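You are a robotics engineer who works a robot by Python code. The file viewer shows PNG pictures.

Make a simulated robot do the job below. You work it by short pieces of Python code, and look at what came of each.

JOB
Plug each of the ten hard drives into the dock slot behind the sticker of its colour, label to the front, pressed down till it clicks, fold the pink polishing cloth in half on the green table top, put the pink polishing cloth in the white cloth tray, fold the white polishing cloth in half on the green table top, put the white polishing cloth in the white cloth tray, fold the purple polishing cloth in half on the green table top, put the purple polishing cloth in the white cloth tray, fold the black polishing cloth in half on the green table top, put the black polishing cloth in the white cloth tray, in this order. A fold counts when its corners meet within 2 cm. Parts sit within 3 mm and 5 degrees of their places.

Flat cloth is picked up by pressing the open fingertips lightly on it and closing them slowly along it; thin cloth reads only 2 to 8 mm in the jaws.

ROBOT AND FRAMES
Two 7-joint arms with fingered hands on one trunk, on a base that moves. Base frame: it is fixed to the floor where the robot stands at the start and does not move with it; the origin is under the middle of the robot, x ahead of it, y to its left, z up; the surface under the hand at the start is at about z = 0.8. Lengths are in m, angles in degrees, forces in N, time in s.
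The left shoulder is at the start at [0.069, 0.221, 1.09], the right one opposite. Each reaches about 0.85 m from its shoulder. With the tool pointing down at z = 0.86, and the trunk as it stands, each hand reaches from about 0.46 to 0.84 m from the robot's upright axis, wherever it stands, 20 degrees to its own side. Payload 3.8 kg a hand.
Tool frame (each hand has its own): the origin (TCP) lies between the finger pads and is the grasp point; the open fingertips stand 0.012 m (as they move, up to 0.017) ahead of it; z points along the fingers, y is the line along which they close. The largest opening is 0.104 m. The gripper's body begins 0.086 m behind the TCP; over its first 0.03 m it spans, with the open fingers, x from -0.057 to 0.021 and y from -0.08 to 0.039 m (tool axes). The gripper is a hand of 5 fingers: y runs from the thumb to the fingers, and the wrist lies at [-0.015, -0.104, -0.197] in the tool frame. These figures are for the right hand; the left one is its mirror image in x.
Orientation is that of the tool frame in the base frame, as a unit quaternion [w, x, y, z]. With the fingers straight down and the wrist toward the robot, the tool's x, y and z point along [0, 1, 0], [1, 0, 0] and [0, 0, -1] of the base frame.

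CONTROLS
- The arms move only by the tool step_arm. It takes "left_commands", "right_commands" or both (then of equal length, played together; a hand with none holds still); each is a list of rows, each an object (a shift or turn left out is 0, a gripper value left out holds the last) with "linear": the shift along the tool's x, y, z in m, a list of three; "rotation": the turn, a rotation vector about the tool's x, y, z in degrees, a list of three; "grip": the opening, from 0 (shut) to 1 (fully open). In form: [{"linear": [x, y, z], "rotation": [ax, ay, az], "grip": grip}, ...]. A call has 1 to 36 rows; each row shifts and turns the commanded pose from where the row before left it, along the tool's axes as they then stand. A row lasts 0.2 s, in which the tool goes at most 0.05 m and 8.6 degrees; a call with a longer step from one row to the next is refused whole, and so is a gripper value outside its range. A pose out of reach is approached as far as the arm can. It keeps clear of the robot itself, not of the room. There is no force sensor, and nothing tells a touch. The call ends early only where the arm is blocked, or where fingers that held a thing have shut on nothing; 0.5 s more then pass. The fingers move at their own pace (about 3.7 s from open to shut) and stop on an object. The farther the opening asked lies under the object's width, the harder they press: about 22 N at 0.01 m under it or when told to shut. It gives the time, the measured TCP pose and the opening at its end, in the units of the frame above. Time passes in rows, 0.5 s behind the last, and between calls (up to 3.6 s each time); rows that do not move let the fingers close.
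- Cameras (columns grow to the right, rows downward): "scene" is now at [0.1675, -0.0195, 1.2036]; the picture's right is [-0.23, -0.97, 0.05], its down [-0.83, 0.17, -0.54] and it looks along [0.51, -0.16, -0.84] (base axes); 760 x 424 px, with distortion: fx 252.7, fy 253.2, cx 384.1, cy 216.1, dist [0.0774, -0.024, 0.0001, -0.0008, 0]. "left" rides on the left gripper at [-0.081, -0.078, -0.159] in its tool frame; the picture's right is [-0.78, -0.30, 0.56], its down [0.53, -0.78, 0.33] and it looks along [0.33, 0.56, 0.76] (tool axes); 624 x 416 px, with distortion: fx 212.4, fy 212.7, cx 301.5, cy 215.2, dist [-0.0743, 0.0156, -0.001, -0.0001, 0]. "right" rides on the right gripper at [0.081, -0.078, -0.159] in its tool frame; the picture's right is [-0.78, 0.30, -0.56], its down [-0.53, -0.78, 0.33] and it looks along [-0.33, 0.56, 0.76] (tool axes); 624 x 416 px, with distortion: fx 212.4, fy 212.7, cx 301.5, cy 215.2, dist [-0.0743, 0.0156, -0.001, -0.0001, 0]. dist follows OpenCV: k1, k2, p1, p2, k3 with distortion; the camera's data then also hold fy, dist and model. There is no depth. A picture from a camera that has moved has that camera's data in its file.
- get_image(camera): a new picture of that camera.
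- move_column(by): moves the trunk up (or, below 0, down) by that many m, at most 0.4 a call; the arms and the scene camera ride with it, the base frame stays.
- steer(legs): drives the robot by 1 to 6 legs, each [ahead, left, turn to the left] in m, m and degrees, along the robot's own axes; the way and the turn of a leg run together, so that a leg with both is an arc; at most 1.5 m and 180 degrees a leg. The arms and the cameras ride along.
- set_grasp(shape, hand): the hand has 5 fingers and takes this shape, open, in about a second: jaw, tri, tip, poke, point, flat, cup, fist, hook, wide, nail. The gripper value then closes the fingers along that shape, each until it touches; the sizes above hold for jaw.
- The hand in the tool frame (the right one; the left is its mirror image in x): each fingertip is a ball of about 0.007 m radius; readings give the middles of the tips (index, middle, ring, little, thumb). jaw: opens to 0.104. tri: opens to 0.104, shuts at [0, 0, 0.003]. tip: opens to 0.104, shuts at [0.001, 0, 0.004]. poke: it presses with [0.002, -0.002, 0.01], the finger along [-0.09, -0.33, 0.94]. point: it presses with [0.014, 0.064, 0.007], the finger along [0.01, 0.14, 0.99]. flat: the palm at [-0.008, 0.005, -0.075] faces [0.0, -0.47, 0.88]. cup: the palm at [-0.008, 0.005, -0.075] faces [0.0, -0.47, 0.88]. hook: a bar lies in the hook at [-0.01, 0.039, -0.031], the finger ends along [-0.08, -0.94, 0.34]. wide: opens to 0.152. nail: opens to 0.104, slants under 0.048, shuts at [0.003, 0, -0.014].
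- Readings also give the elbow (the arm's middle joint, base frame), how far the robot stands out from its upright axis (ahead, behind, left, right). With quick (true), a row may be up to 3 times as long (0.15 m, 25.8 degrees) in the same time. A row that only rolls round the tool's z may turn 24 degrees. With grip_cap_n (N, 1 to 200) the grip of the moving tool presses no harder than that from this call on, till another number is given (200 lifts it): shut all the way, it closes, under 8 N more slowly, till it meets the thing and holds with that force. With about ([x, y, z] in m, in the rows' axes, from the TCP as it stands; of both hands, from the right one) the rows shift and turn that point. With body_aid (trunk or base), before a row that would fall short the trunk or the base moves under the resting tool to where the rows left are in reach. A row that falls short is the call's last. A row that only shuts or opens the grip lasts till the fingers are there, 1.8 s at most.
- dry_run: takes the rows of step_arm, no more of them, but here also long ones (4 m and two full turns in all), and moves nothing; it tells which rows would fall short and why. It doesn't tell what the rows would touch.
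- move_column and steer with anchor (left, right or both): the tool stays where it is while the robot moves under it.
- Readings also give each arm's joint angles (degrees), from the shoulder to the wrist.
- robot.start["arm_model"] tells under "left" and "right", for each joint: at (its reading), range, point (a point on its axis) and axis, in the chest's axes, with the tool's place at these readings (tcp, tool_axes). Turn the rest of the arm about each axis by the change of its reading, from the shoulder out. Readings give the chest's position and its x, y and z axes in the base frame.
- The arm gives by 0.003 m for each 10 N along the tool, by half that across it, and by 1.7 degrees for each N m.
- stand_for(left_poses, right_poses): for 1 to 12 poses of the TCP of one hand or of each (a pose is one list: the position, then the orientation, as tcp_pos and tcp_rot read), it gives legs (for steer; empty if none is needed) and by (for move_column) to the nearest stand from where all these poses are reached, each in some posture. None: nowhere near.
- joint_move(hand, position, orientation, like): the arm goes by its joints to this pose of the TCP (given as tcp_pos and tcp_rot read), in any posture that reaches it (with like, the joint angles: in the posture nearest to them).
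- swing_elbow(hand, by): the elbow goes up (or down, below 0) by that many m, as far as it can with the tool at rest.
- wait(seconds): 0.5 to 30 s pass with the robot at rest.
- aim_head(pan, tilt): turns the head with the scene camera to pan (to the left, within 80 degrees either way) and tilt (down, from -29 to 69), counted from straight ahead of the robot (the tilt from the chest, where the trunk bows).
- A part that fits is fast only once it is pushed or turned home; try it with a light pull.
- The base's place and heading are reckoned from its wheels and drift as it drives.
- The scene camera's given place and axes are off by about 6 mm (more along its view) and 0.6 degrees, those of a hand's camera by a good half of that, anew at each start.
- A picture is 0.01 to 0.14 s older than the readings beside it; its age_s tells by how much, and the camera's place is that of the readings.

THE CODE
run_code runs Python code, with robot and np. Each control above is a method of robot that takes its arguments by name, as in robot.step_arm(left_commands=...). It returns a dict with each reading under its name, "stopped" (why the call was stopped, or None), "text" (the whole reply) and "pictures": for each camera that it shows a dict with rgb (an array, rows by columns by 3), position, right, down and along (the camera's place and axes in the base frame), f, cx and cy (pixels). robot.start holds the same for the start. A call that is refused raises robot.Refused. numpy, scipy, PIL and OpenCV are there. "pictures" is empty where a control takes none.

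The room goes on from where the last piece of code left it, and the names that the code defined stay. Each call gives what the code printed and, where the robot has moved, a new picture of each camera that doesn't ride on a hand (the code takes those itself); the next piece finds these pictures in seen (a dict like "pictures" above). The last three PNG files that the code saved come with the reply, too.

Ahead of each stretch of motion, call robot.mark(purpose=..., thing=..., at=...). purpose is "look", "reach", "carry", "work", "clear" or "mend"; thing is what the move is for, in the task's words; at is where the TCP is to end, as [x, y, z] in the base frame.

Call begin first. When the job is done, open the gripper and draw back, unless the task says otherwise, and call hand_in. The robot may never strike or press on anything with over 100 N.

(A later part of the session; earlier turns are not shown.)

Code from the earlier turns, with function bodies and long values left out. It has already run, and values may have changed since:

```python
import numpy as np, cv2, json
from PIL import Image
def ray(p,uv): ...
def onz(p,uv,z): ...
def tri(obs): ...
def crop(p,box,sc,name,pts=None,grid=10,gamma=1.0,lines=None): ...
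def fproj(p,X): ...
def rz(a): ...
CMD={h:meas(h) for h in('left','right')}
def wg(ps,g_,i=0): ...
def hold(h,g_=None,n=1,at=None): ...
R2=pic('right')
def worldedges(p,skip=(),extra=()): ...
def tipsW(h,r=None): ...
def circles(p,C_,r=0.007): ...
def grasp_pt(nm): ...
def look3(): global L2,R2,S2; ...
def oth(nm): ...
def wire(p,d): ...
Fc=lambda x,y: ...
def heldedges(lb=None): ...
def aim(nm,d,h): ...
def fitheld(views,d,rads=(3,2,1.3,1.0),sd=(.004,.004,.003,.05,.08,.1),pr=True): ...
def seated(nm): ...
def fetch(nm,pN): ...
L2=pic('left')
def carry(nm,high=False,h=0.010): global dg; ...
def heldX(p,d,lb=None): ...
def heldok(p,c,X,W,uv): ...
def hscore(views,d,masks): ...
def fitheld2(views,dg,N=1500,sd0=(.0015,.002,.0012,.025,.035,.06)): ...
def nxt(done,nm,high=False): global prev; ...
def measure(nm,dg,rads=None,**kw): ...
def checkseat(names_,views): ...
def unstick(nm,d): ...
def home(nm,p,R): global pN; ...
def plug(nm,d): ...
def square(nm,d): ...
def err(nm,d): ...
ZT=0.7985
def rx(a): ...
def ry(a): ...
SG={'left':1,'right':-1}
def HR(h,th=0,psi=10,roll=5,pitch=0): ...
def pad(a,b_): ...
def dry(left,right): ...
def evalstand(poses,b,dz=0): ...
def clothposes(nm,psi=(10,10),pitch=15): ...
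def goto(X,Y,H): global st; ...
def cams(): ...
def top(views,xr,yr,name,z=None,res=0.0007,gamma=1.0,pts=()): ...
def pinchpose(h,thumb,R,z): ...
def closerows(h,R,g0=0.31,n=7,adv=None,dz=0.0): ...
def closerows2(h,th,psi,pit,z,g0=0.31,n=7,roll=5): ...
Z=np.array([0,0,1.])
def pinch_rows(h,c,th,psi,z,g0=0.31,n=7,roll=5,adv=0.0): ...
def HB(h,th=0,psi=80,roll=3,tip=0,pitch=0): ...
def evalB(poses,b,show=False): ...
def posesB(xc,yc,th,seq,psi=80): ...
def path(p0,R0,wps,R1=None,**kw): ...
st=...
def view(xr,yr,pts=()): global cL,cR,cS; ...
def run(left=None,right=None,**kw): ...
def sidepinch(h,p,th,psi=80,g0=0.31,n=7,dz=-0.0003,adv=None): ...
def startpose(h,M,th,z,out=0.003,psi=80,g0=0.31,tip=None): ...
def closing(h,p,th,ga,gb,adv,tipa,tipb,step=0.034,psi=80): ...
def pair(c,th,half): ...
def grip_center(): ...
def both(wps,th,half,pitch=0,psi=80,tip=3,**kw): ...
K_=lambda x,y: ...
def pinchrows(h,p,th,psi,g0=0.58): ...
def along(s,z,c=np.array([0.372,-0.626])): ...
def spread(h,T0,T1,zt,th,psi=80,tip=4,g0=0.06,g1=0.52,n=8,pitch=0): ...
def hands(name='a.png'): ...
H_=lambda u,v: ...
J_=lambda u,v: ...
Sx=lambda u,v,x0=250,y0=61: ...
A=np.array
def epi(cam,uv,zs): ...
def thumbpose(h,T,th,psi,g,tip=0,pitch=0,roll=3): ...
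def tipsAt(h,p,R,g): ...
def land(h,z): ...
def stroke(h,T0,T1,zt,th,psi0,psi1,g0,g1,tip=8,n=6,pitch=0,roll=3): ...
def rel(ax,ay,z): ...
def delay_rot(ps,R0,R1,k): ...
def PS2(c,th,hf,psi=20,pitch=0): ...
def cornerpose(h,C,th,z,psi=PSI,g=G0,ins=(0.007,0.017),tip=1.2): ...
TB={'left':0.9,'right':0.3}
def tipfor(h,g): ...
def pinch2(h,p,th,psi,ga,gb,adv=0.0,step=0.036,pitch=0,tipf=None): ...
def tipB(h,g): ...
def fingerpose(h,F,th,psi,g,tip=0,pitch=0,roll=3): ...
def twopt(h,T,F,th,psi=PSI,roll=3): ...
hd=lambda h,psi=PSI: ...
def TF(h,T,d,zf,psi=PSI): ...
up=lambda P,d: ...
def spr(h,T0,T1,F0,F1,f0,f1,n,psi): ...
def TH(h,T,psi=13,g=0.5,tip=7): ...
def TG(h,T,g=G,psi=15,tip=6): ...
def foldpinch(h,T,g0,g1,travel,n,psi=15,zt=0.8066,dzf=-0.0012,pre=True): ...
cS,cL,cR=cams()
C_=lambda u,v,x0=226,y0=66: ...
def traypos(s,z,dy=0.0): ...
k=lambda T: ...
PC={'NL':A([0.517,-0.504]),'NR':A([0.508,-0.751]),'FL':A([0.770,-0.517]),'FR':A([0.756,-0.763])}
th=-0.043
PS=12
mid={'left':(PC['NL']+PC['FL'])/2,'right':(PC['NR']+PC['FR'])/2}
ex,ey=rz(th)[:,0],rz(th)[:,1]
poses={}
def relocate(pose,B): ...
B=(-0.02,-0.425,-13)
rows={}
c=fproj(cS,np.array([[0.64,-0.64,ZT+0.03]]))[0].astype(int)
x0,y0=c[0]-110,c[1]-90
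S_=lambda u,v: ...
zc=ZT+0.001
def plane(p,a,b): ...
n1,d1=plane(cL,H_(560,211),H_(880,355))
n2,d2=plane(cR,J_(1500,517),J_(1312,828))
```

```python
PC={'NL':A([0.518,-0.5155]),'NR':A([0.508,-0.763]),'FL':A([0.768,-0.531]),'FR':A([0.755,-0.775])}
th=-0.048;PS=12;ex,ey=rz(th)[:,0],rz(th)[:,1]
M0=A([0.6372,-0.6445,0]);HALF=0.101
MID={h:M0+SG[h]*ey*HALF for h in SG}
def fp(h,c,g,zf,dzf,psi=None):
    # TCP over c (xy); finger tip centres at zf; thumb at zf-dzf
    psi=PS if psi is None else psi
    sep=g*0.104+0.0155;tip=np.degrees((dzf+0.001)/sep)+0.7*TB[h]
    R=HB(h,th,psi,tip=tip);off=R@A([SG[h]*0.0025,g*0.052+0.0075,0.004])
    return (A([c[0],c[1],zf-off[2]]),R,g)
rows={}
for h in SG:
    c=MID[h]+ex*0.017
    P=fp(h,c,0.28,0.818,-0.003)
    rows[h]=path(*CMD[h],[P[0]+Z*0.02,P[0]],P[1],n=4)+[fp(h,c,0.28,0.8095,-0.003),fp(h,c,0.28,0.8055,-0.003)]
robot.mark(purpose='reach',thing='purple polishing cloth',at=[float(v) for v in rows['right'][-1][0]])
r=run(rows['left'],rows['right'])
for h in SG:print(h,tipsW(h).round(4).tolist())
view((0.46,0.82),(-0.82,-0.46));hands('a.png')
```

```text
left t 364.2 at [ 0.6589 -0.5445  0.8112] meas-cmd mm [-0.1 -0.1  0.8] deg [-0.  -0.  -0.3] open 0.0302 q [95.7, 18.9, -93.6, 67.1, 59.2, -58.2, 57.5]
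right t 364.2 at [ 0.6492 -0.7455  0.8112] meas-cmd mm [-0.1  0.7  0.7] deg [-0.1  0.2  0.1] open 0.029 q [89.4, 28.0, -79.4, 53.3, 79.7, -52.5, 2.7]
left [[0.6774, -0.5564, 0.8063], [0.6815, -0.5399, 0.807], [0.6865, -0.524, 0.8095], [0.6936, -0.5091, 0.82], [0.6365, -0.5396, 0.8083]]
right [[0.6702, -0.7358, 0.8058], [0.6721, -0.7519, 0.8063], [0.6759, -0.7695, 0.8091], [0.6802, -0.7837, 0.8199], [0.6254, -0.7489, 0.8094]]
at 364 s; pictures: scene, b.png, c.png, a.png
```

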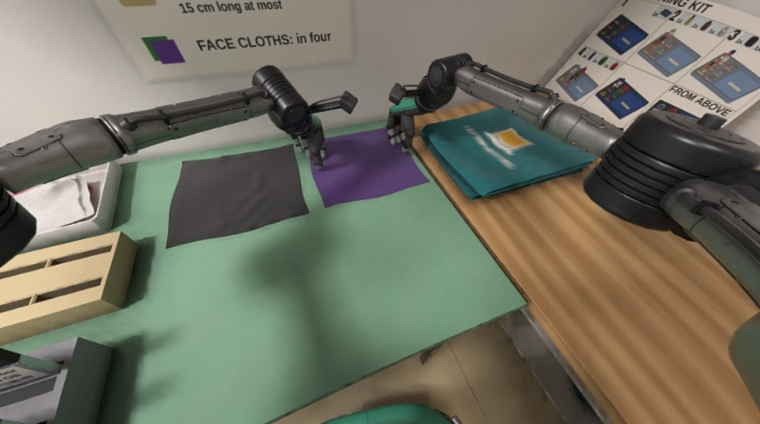

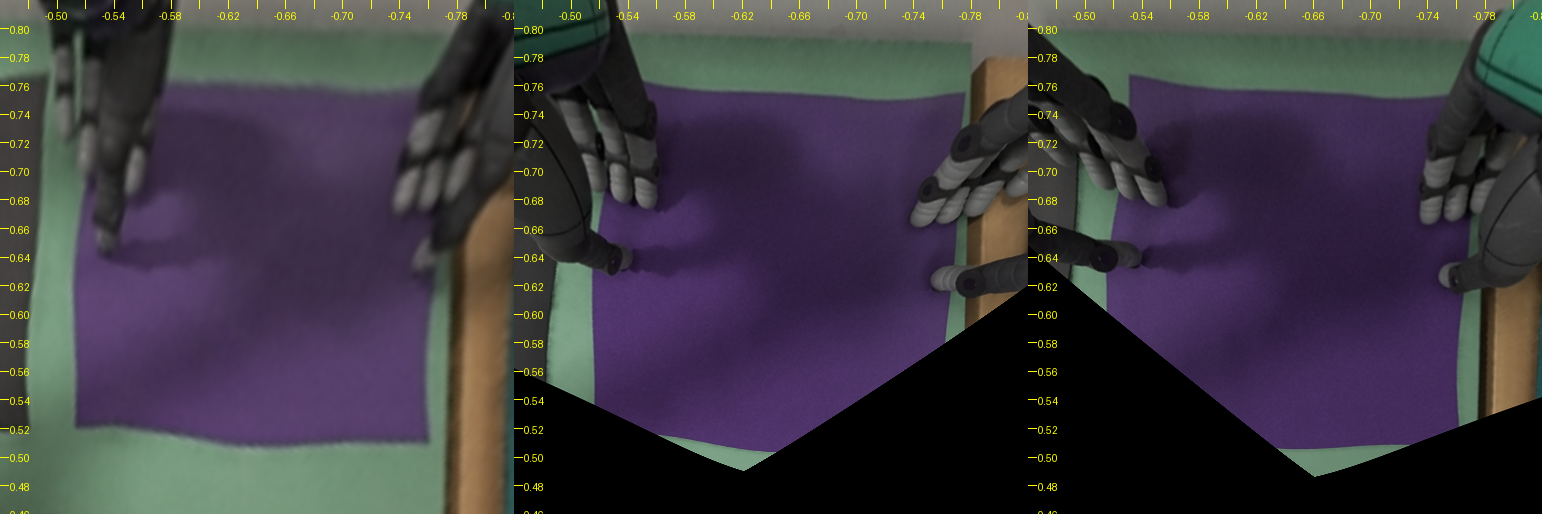

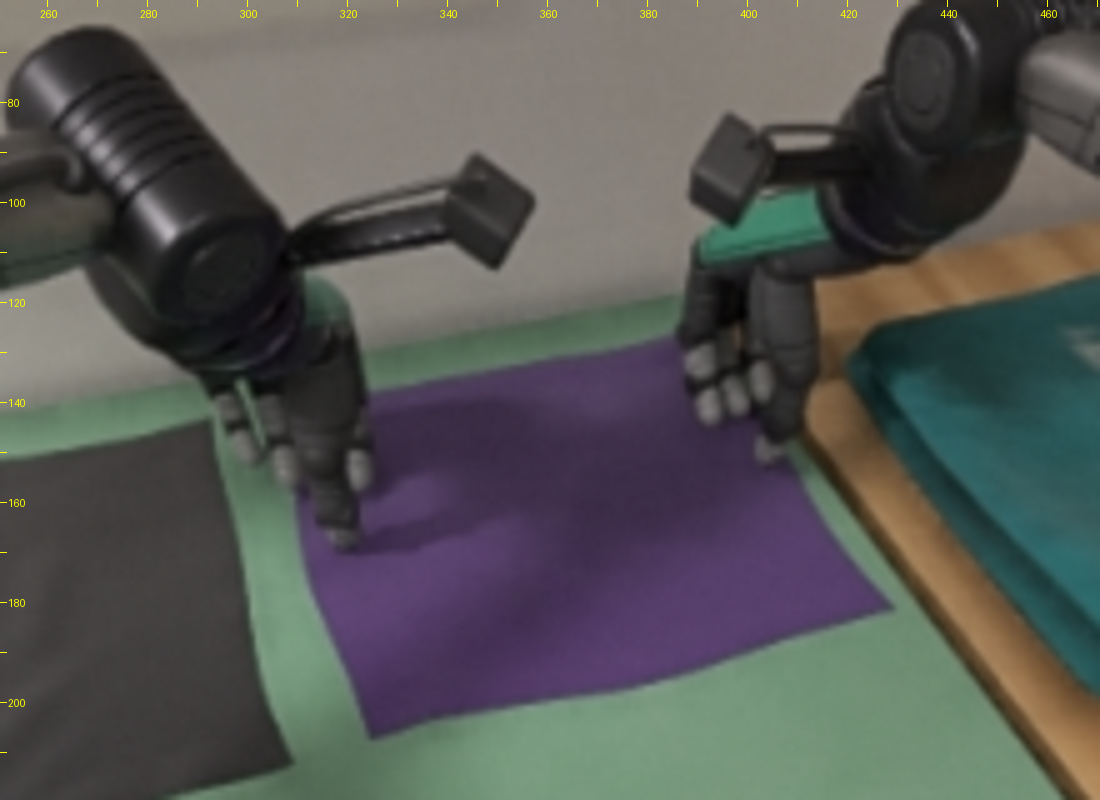

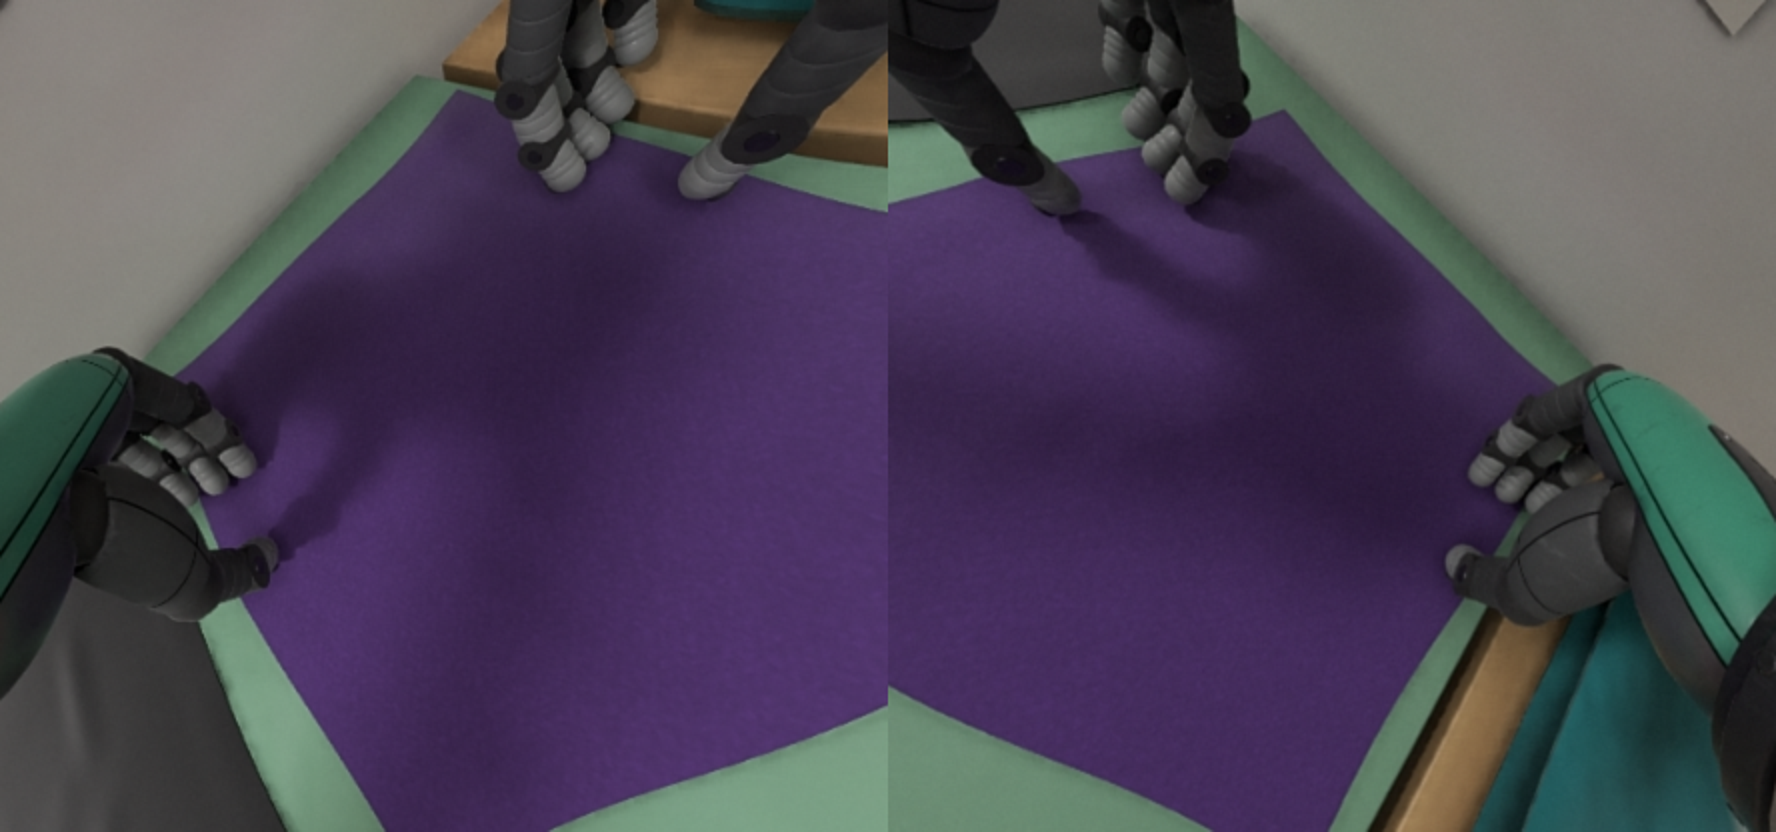

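```python
rows={}
for h in SG:
    rows[h]=[fp(h,MID[h]+ex*0.017,0.28,0.8037,-0.0032)]+[fp(h,MID[h]+ex*(0.017-0.035*f),0.28,0.8037,-0.0032) for f in np.linspace(1/7,1,7)]
robot.mark(purpose='reach',thing='purple polishing cloth',at=[float(v) for v in rows['right'][-1][0]])
r=run(rows['left'],rows['right'])
for h in SG:print(h,tipsW(h).round(4).tolist())
view((0.46,0.82),(-0.82,-0.46));hands('a.png')
```

```text
left t 366.4 at [ 0.6245 -0.5421  0.8107] meas-cmd mm [0.4 0.7 2. ] deg [-0.2 -0.1 -0.1] open 0.03 q [95.5, 23.1, -93.8, 78.0, 55.7, -61.4, 64.3]
right t 366.4 at [ 0.6145 -0.7429  0.8104] meas-cmd mm [0.1 1.6 1.6] deg [-0.2 -0.1  0.1] open 0.0288 q [89.1, 36.7, -82.0, 68.4, 76.9, -51.9, 11.0]
left [[0.643, -0.554, 0.8057], [0.6484, -0.5375, 0.805], [0.652, -0.5215, 0.8088], [0.6592, -0.5066, 0.8193], [0.6021, -0.5373, 0.8079]]
right [[0.6355, -0.7332, 0.805], [0.6374, -0.7493, 0.8055], [0.6412, -0.7669, 0.8083], [0.6455, -0.7811, 0.8192], [0.5907, -0.7463, 0.8086]]
at 366 s; pictures: scene, b.png, c.png, a.png
```

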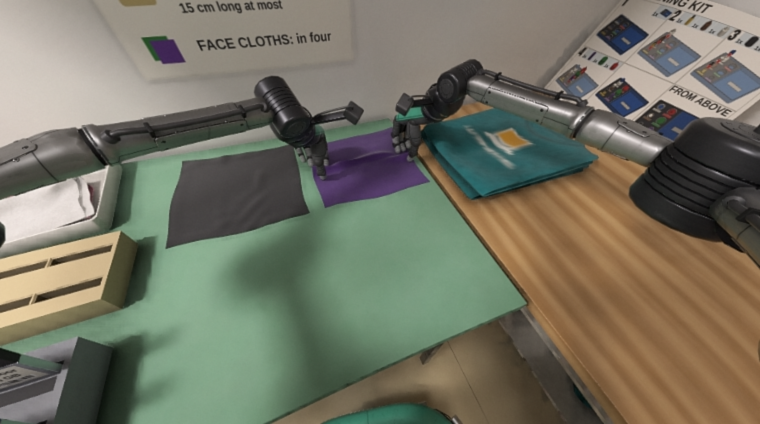

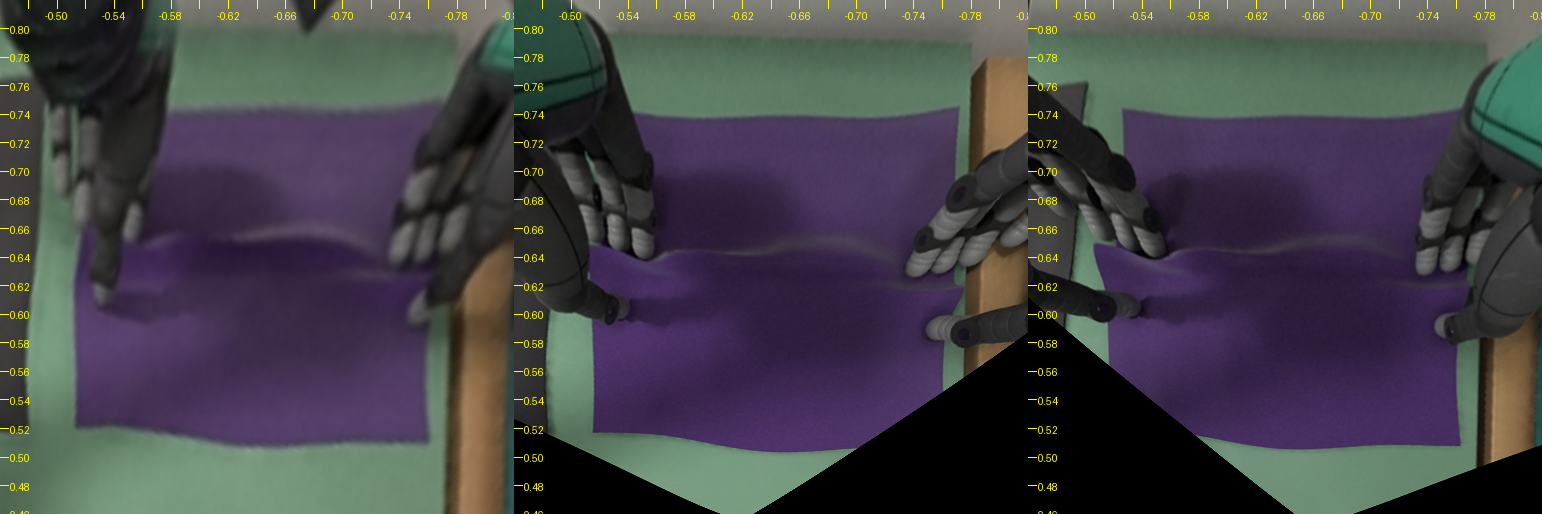

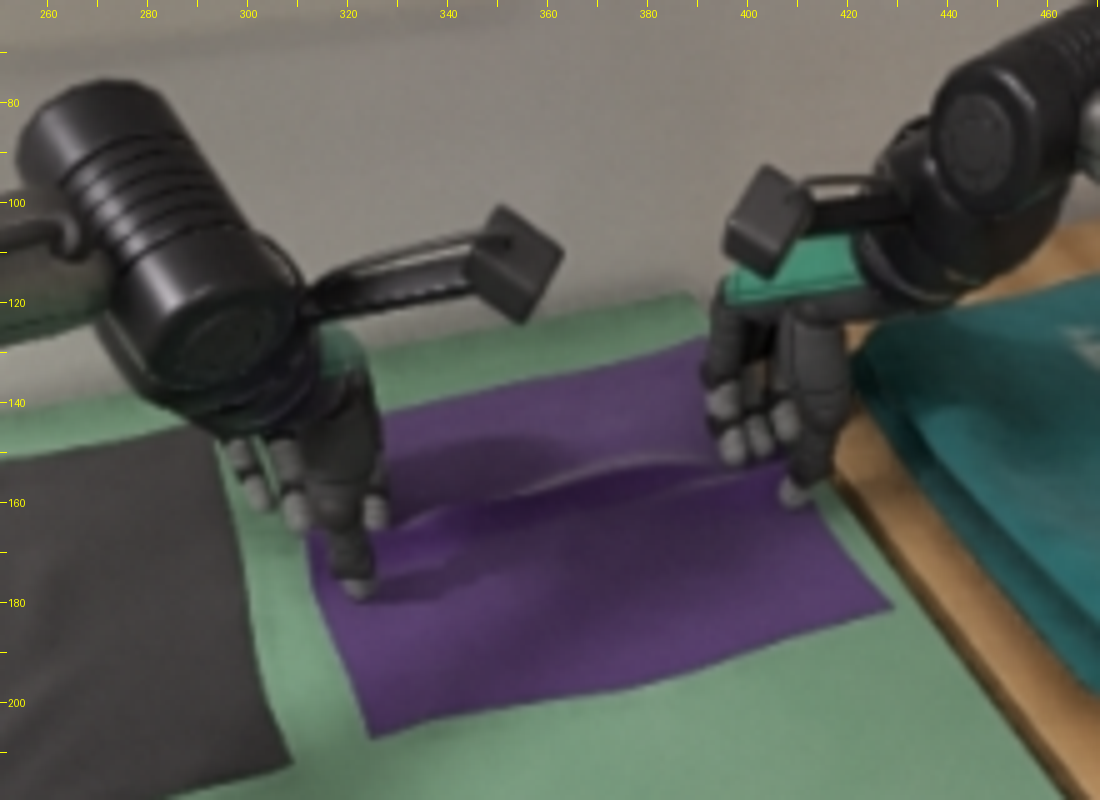

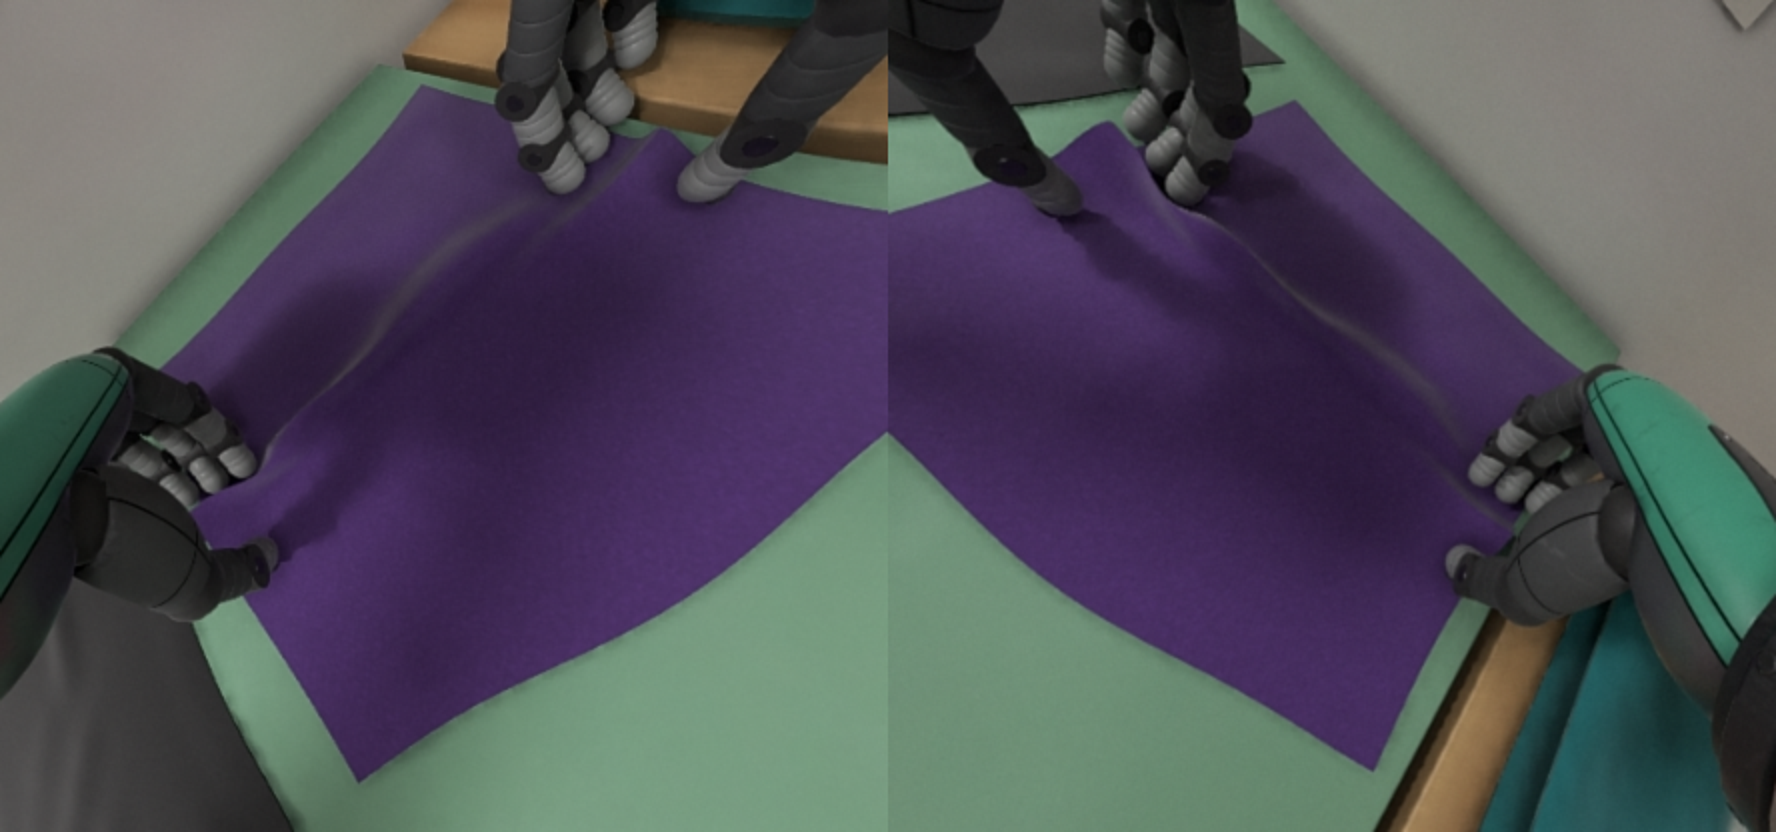

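```python
rows={}
for h,d in (('left',0.013),('right',0.024)):
    rows[h]=[fp(h,MID[h]+ex*(-0.018),0.28,0.8058,0.0),fp(h,MID[h]+ex*(-0.018),0.28,0.8065,0.0032)]+[fp(h,MID[h]+ex*(-0.018+d*f),0.28,0.8065,0.0032) for f in np.linspace(1/5,1,5)]
robot.mark(purpose='reach',thing='purple polishing cloth',at=[float(v) for v in rows['right'][-1][0]])
r=run(rows['left'],rows['right'])
for h in SG:print(h,tipsW(h).round(4).tolist())
view((0.46,0.82),(-0.82,-0.46));hands('a.png')
```

```text
left t 368.4 at [ 0.6343 -0.5433  0.8119] meas-cmd mm [-2.8  0.1  3.6] deg [-0.2  0.5 -0.1] open 0.0275 q [95.5, 24.9, -96.4, 81.9, 46.1, -57.6, 71.9]
right t 368.4 at [ 0.6378 -0.7446  0.8105] meas-cmd mm [-0.5  1.1  2. ] deg [-0.1  0.1  0.1] open 0.0298 q [86.4, 36.9, -80.3, 67.6, 74.6, -43.0, 10.2]
left [[0.6533, -0.5553, 0.8098], [0.6579, -0.5381, 0.8094], [0.6619, -0.5227, 0.8128], [0.6677, -0.5074, 0.8236], [0.612, -0.5381, 0.8071]]
right [[0.6593, -0.7348, 0.8083], [0.6612, -0.7509, 0.8087], [0.6646, -0.7685, 0.8115], [0.6674, -0.7831, 0.8225], [0.6182, -0.747, 0.8063]]
at 369 s; pictures: scene, b.png, c.png, a.png
```

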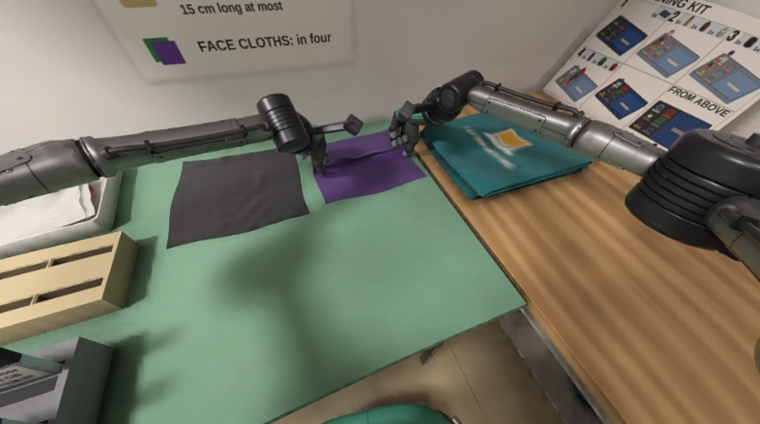

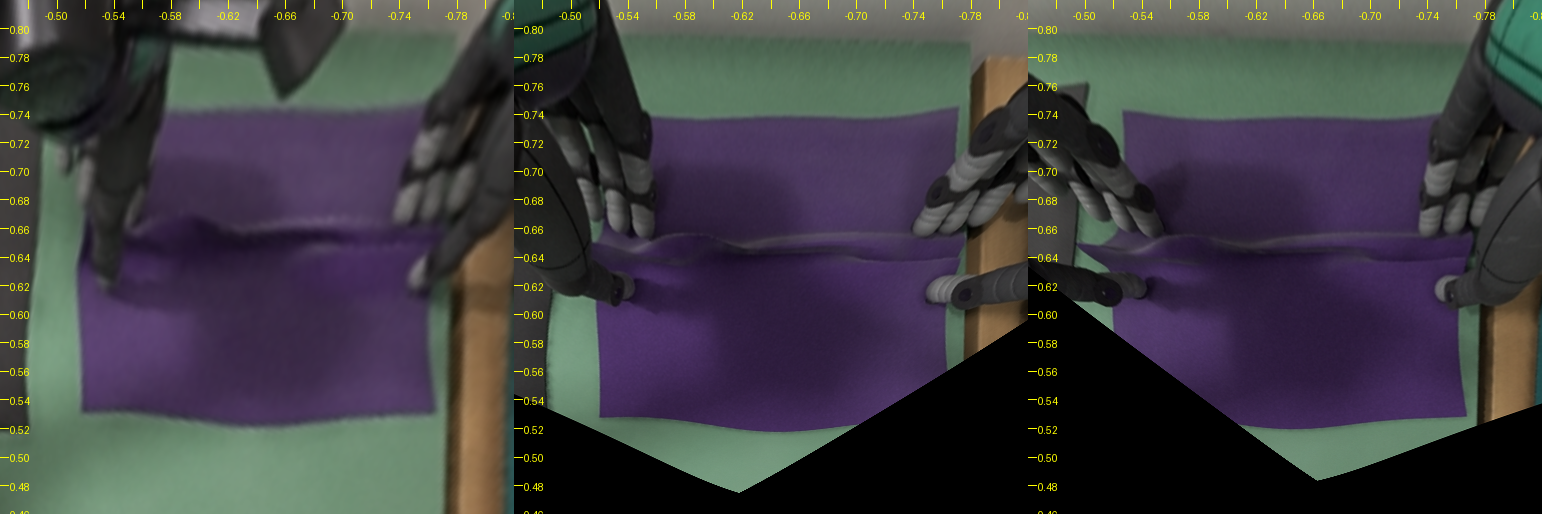

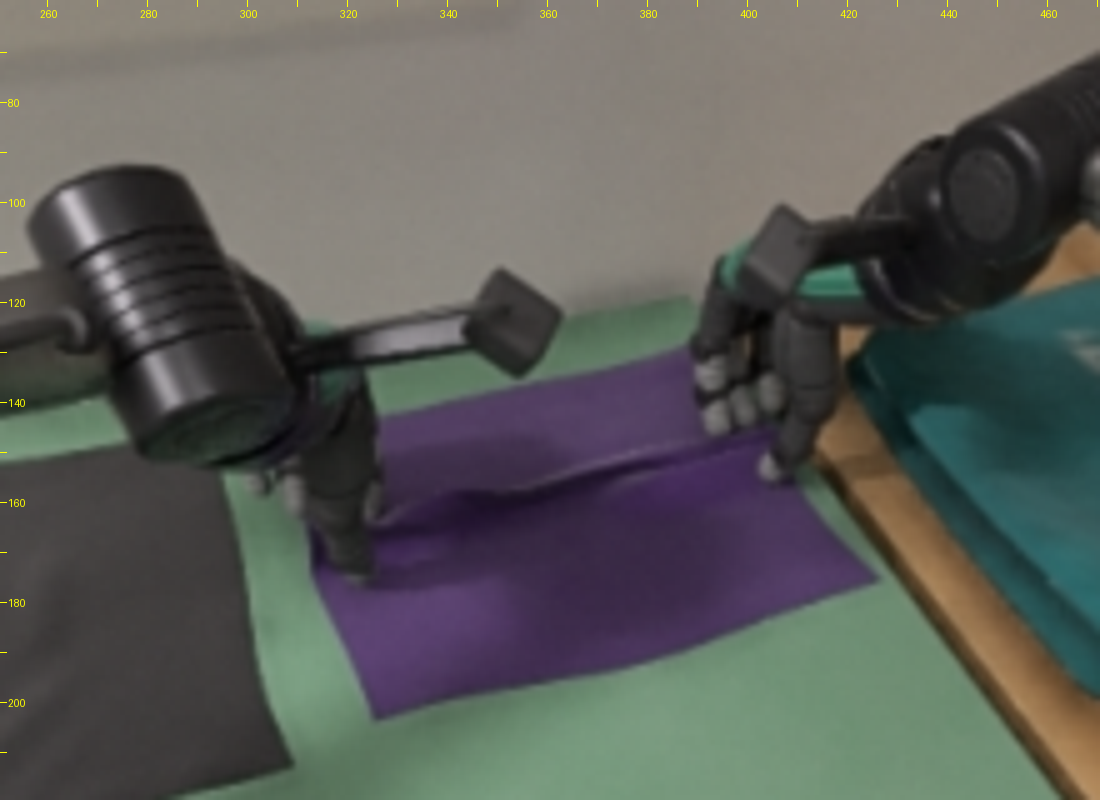

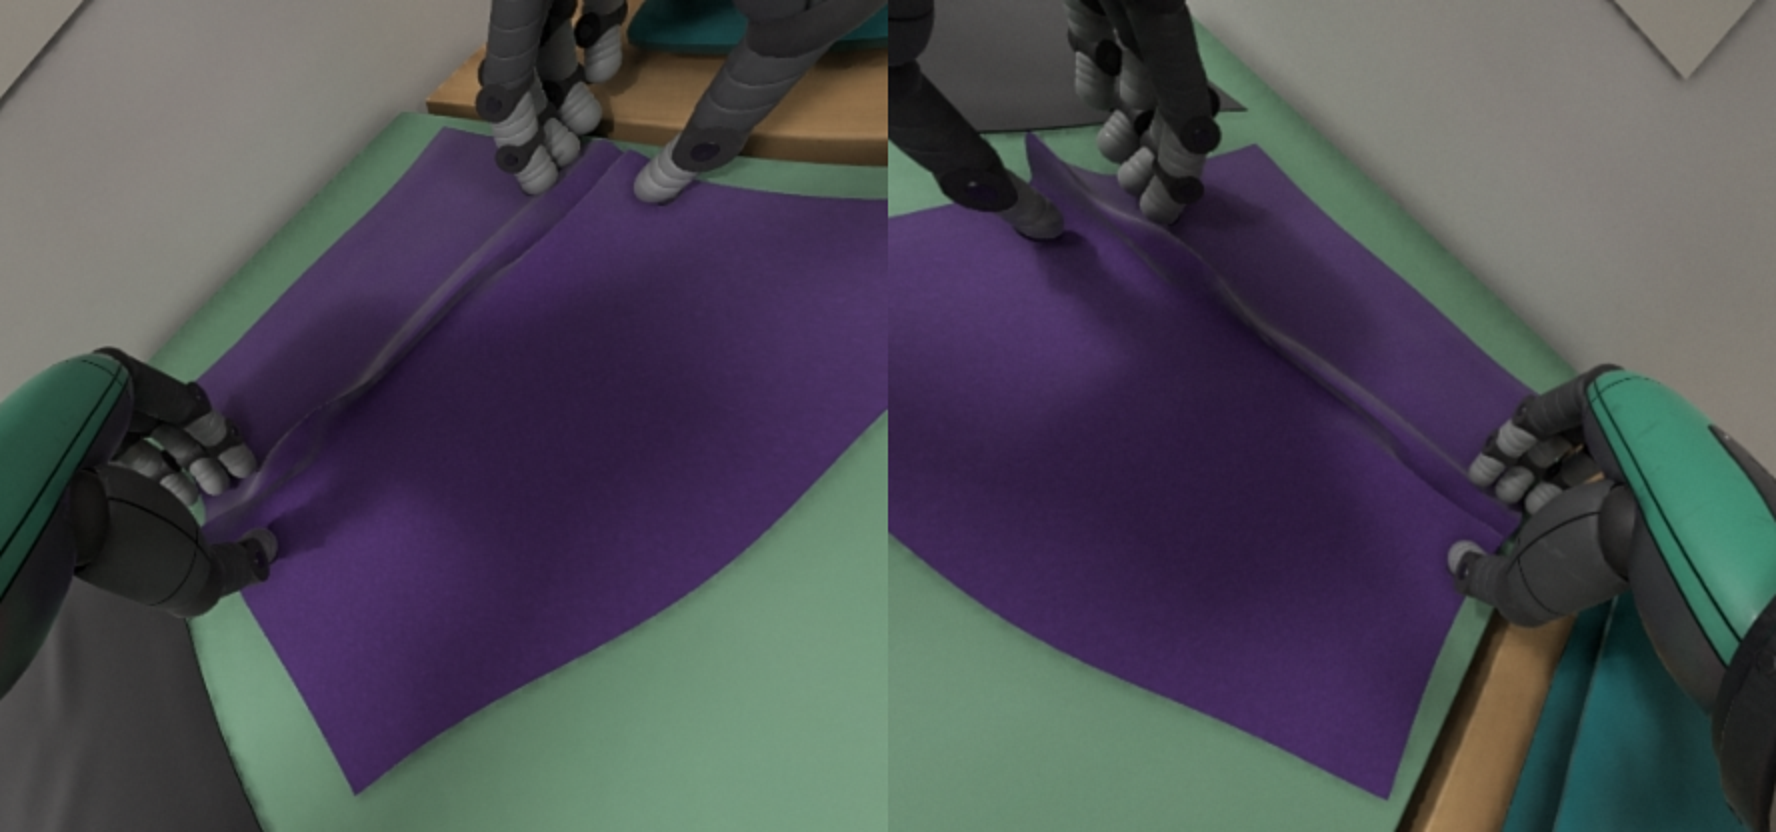

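```python
rows={}
CP={'left':A([0.6350,-0.5436,0]),'right':A([0.6370,-0.7452,0])}
for h,dzf in (('left',-0.003),('right',-0.001)):
    p,R,_=fp(h,CP[h],0.28,0.8067,dzf)
    rows[h]=[(p,R,0.28)]+[(p,R,g) for g in np.linspace(0.24,0.08,5)]
robot.mark(purpose='reach',thing='purple polishing cloth',at=[float(v) for v in rows['right'][-1][0]])
r=run(rows['left'],rows['right'])
for h in SG:print(h,tipsW(h).round(4).tolist())
view((0.46,0.82),(-0.82,-0.46));hands('a.png')
a=np.hstack([L2['rgb'][40:160,400:560],R2['rgb'][40:160,40:200]]);Image.fromarray((255*(a/255.)**0.7).astype(np.uint8)).resize((1600,600),Image.BICUBIC).save('c.png')
```

```text
left t 371.2 at [ 0.6345 -0.5429  0.8127] meas-cmd mm [-0.5  0.7  1.1] deg [ 0.1  0.  -0.1] open 0.0106 q [96.0, 21.9, -94.3, 74.9, 57.1, -60.4, 62.6]
right t 371.2 at [ 0.637  -0.7441  0.8121] meas-cmd mm [0.  1.1 1.4] deg [ 0.1  0.1 -0.1] open 0.0083 q [88.3, 33.4, -80.2, 62.4, 77.5, -49.4, 7.5]
left [[0.643, -0.551, 0.81], [0.6479, -0.5363, 0.8098], [0.6489, -0.5185, 0.8114], [0.6558, -0.5046, 0.8224], [0.6306, -0.5429, 0.8124]]
right [[0.6455, -0.7365, 0.8085], [0.6513, -0.7528, 0.8075], [0.6504, -0.7691, 0.8102], [0.6541, -0.7858, 0.8215], [0.6301, -0.7453, 0.8099]]
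at 372 s; pictures: scene, b.png, a.png, c.png
```

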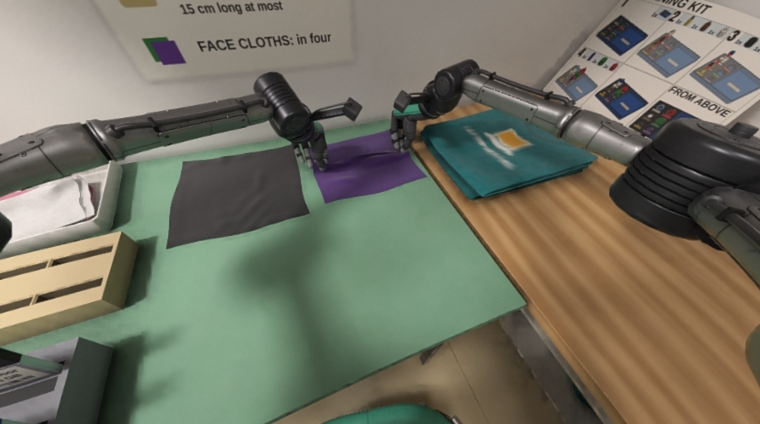

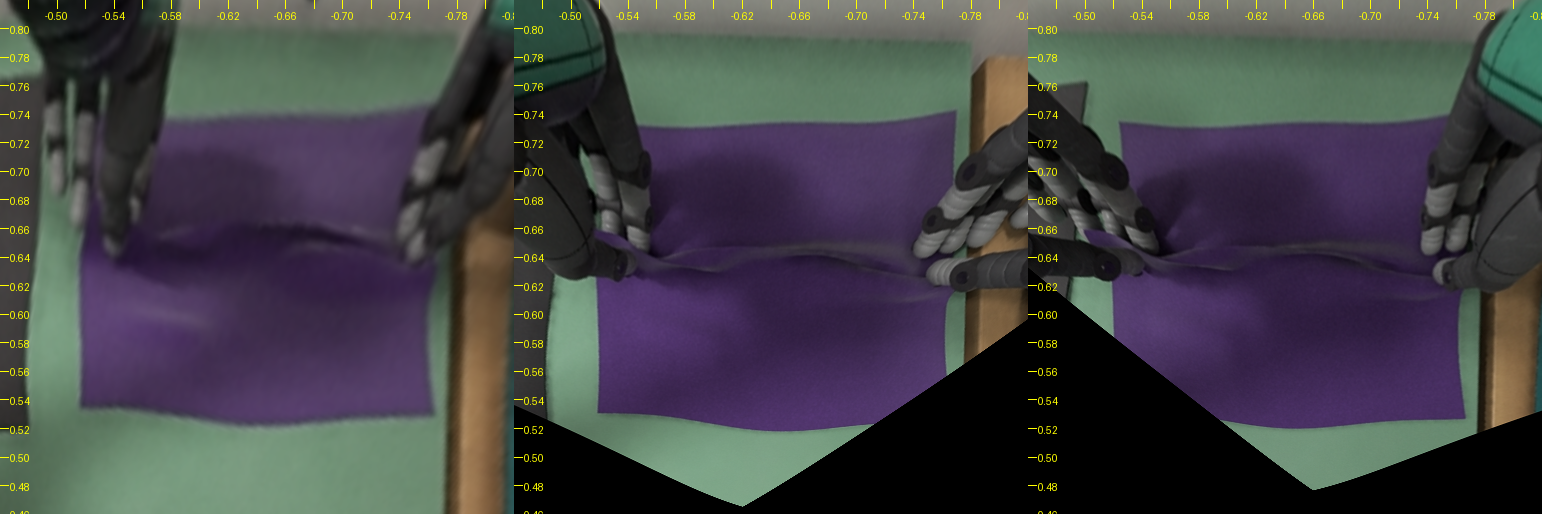

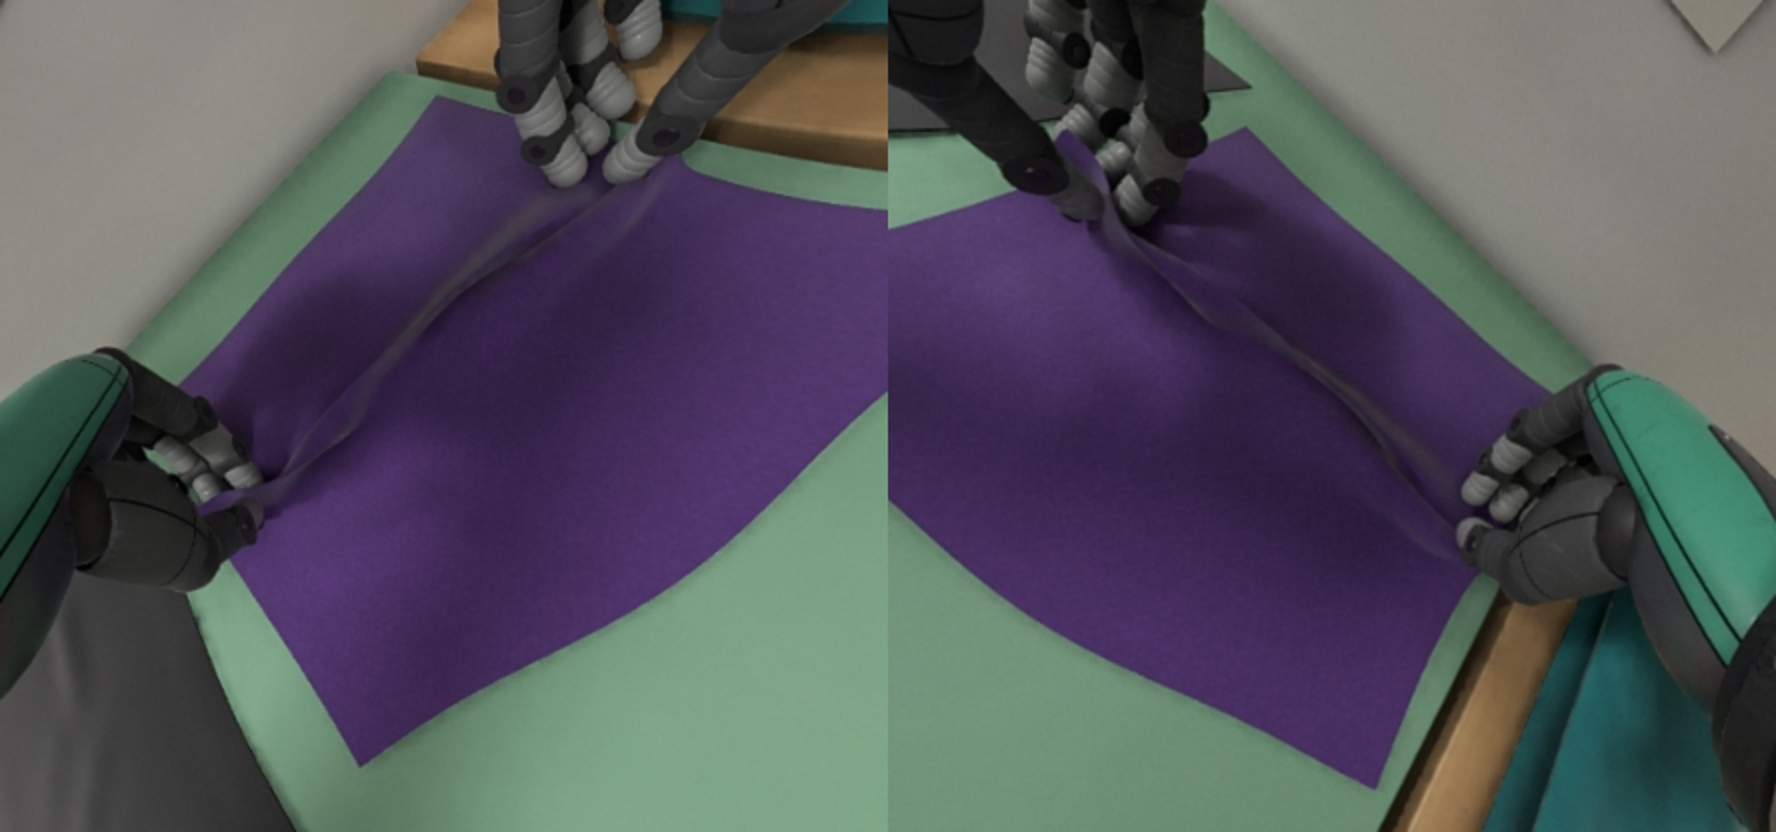

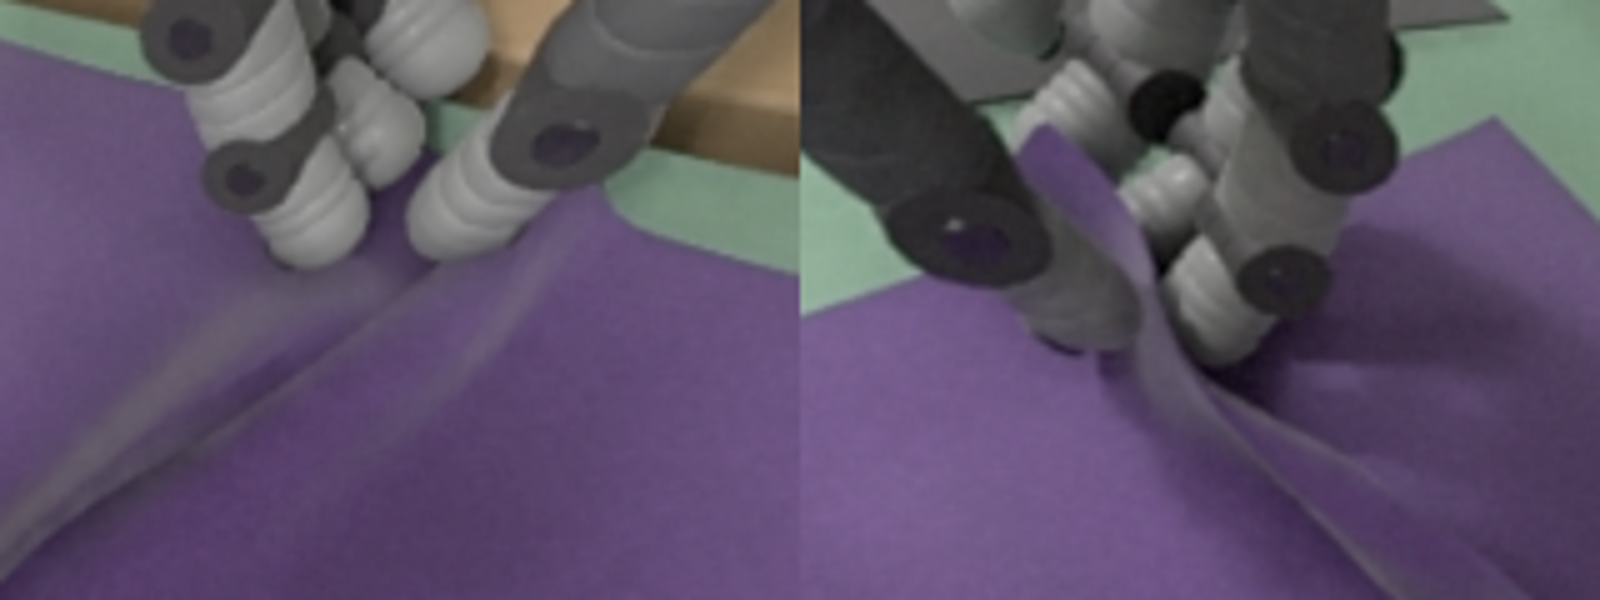

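```python
p,R=CMD['left'];L=[(p,R,0.04),(p,R,0.0),(p,R,0.0),(p+Z*0.004,R,0.0),(p+Z*0.012,R,0.0),(p+Z*0.020,R,0.0),(p+Z*0.024,R,0.0)]
p,R=CMD['right'];Rr=[(p+Z*0.006,R,0.10),(p+Z*0.014,R,0.15),(p+Z*0.020,R,0.20),(p+Z*0.022,R,0.26),(p+Z*0.022,R,0.32),(p+Z*0.022,R,0.38),(p+Z*0.022,R,0.42)]
robot.mark(purpose='mend',thing='purple polishing cloth',at=[float(v) for v in Rr[-1][0]])
r=run(L,Rr)
def zoom(name='c.png',g=0.7):
    a=np.hstack([L2['rgb'][30:190,370:580],R2['rgb'][30:190,20:230]]);Image.fromarray((255*(a/255.)**g).astype(np.uint8)).resize((1680,640),Image.BICUBIC).save(name)
view((0.46,0.82),(-0.82,-0.46));hands('a.png');zoom()
```

```text
left t 373.5 at [ 0.6346 -0.5428  0.8366] meas-cmd mm [-0.4  0.8  1. ] deg [ 0.1  0.  -0.1] open 0.0026 q [97.7, 22.5, -92.8, 76.0, 58.5, -62.8, 61.6]
right t 373.5 at [ 0.6367 -0.7443  0.8335] meas-cmd mm [-0.3  0.9  0.8] deg [ 0.1  0.1 -0.1] open 0.0421 q [89.9, 34.0, -79.3, 63.6, 77.6, -51.8, 8.0]
at 374 s; pictures: scene, b.png, a.png, c.png
```

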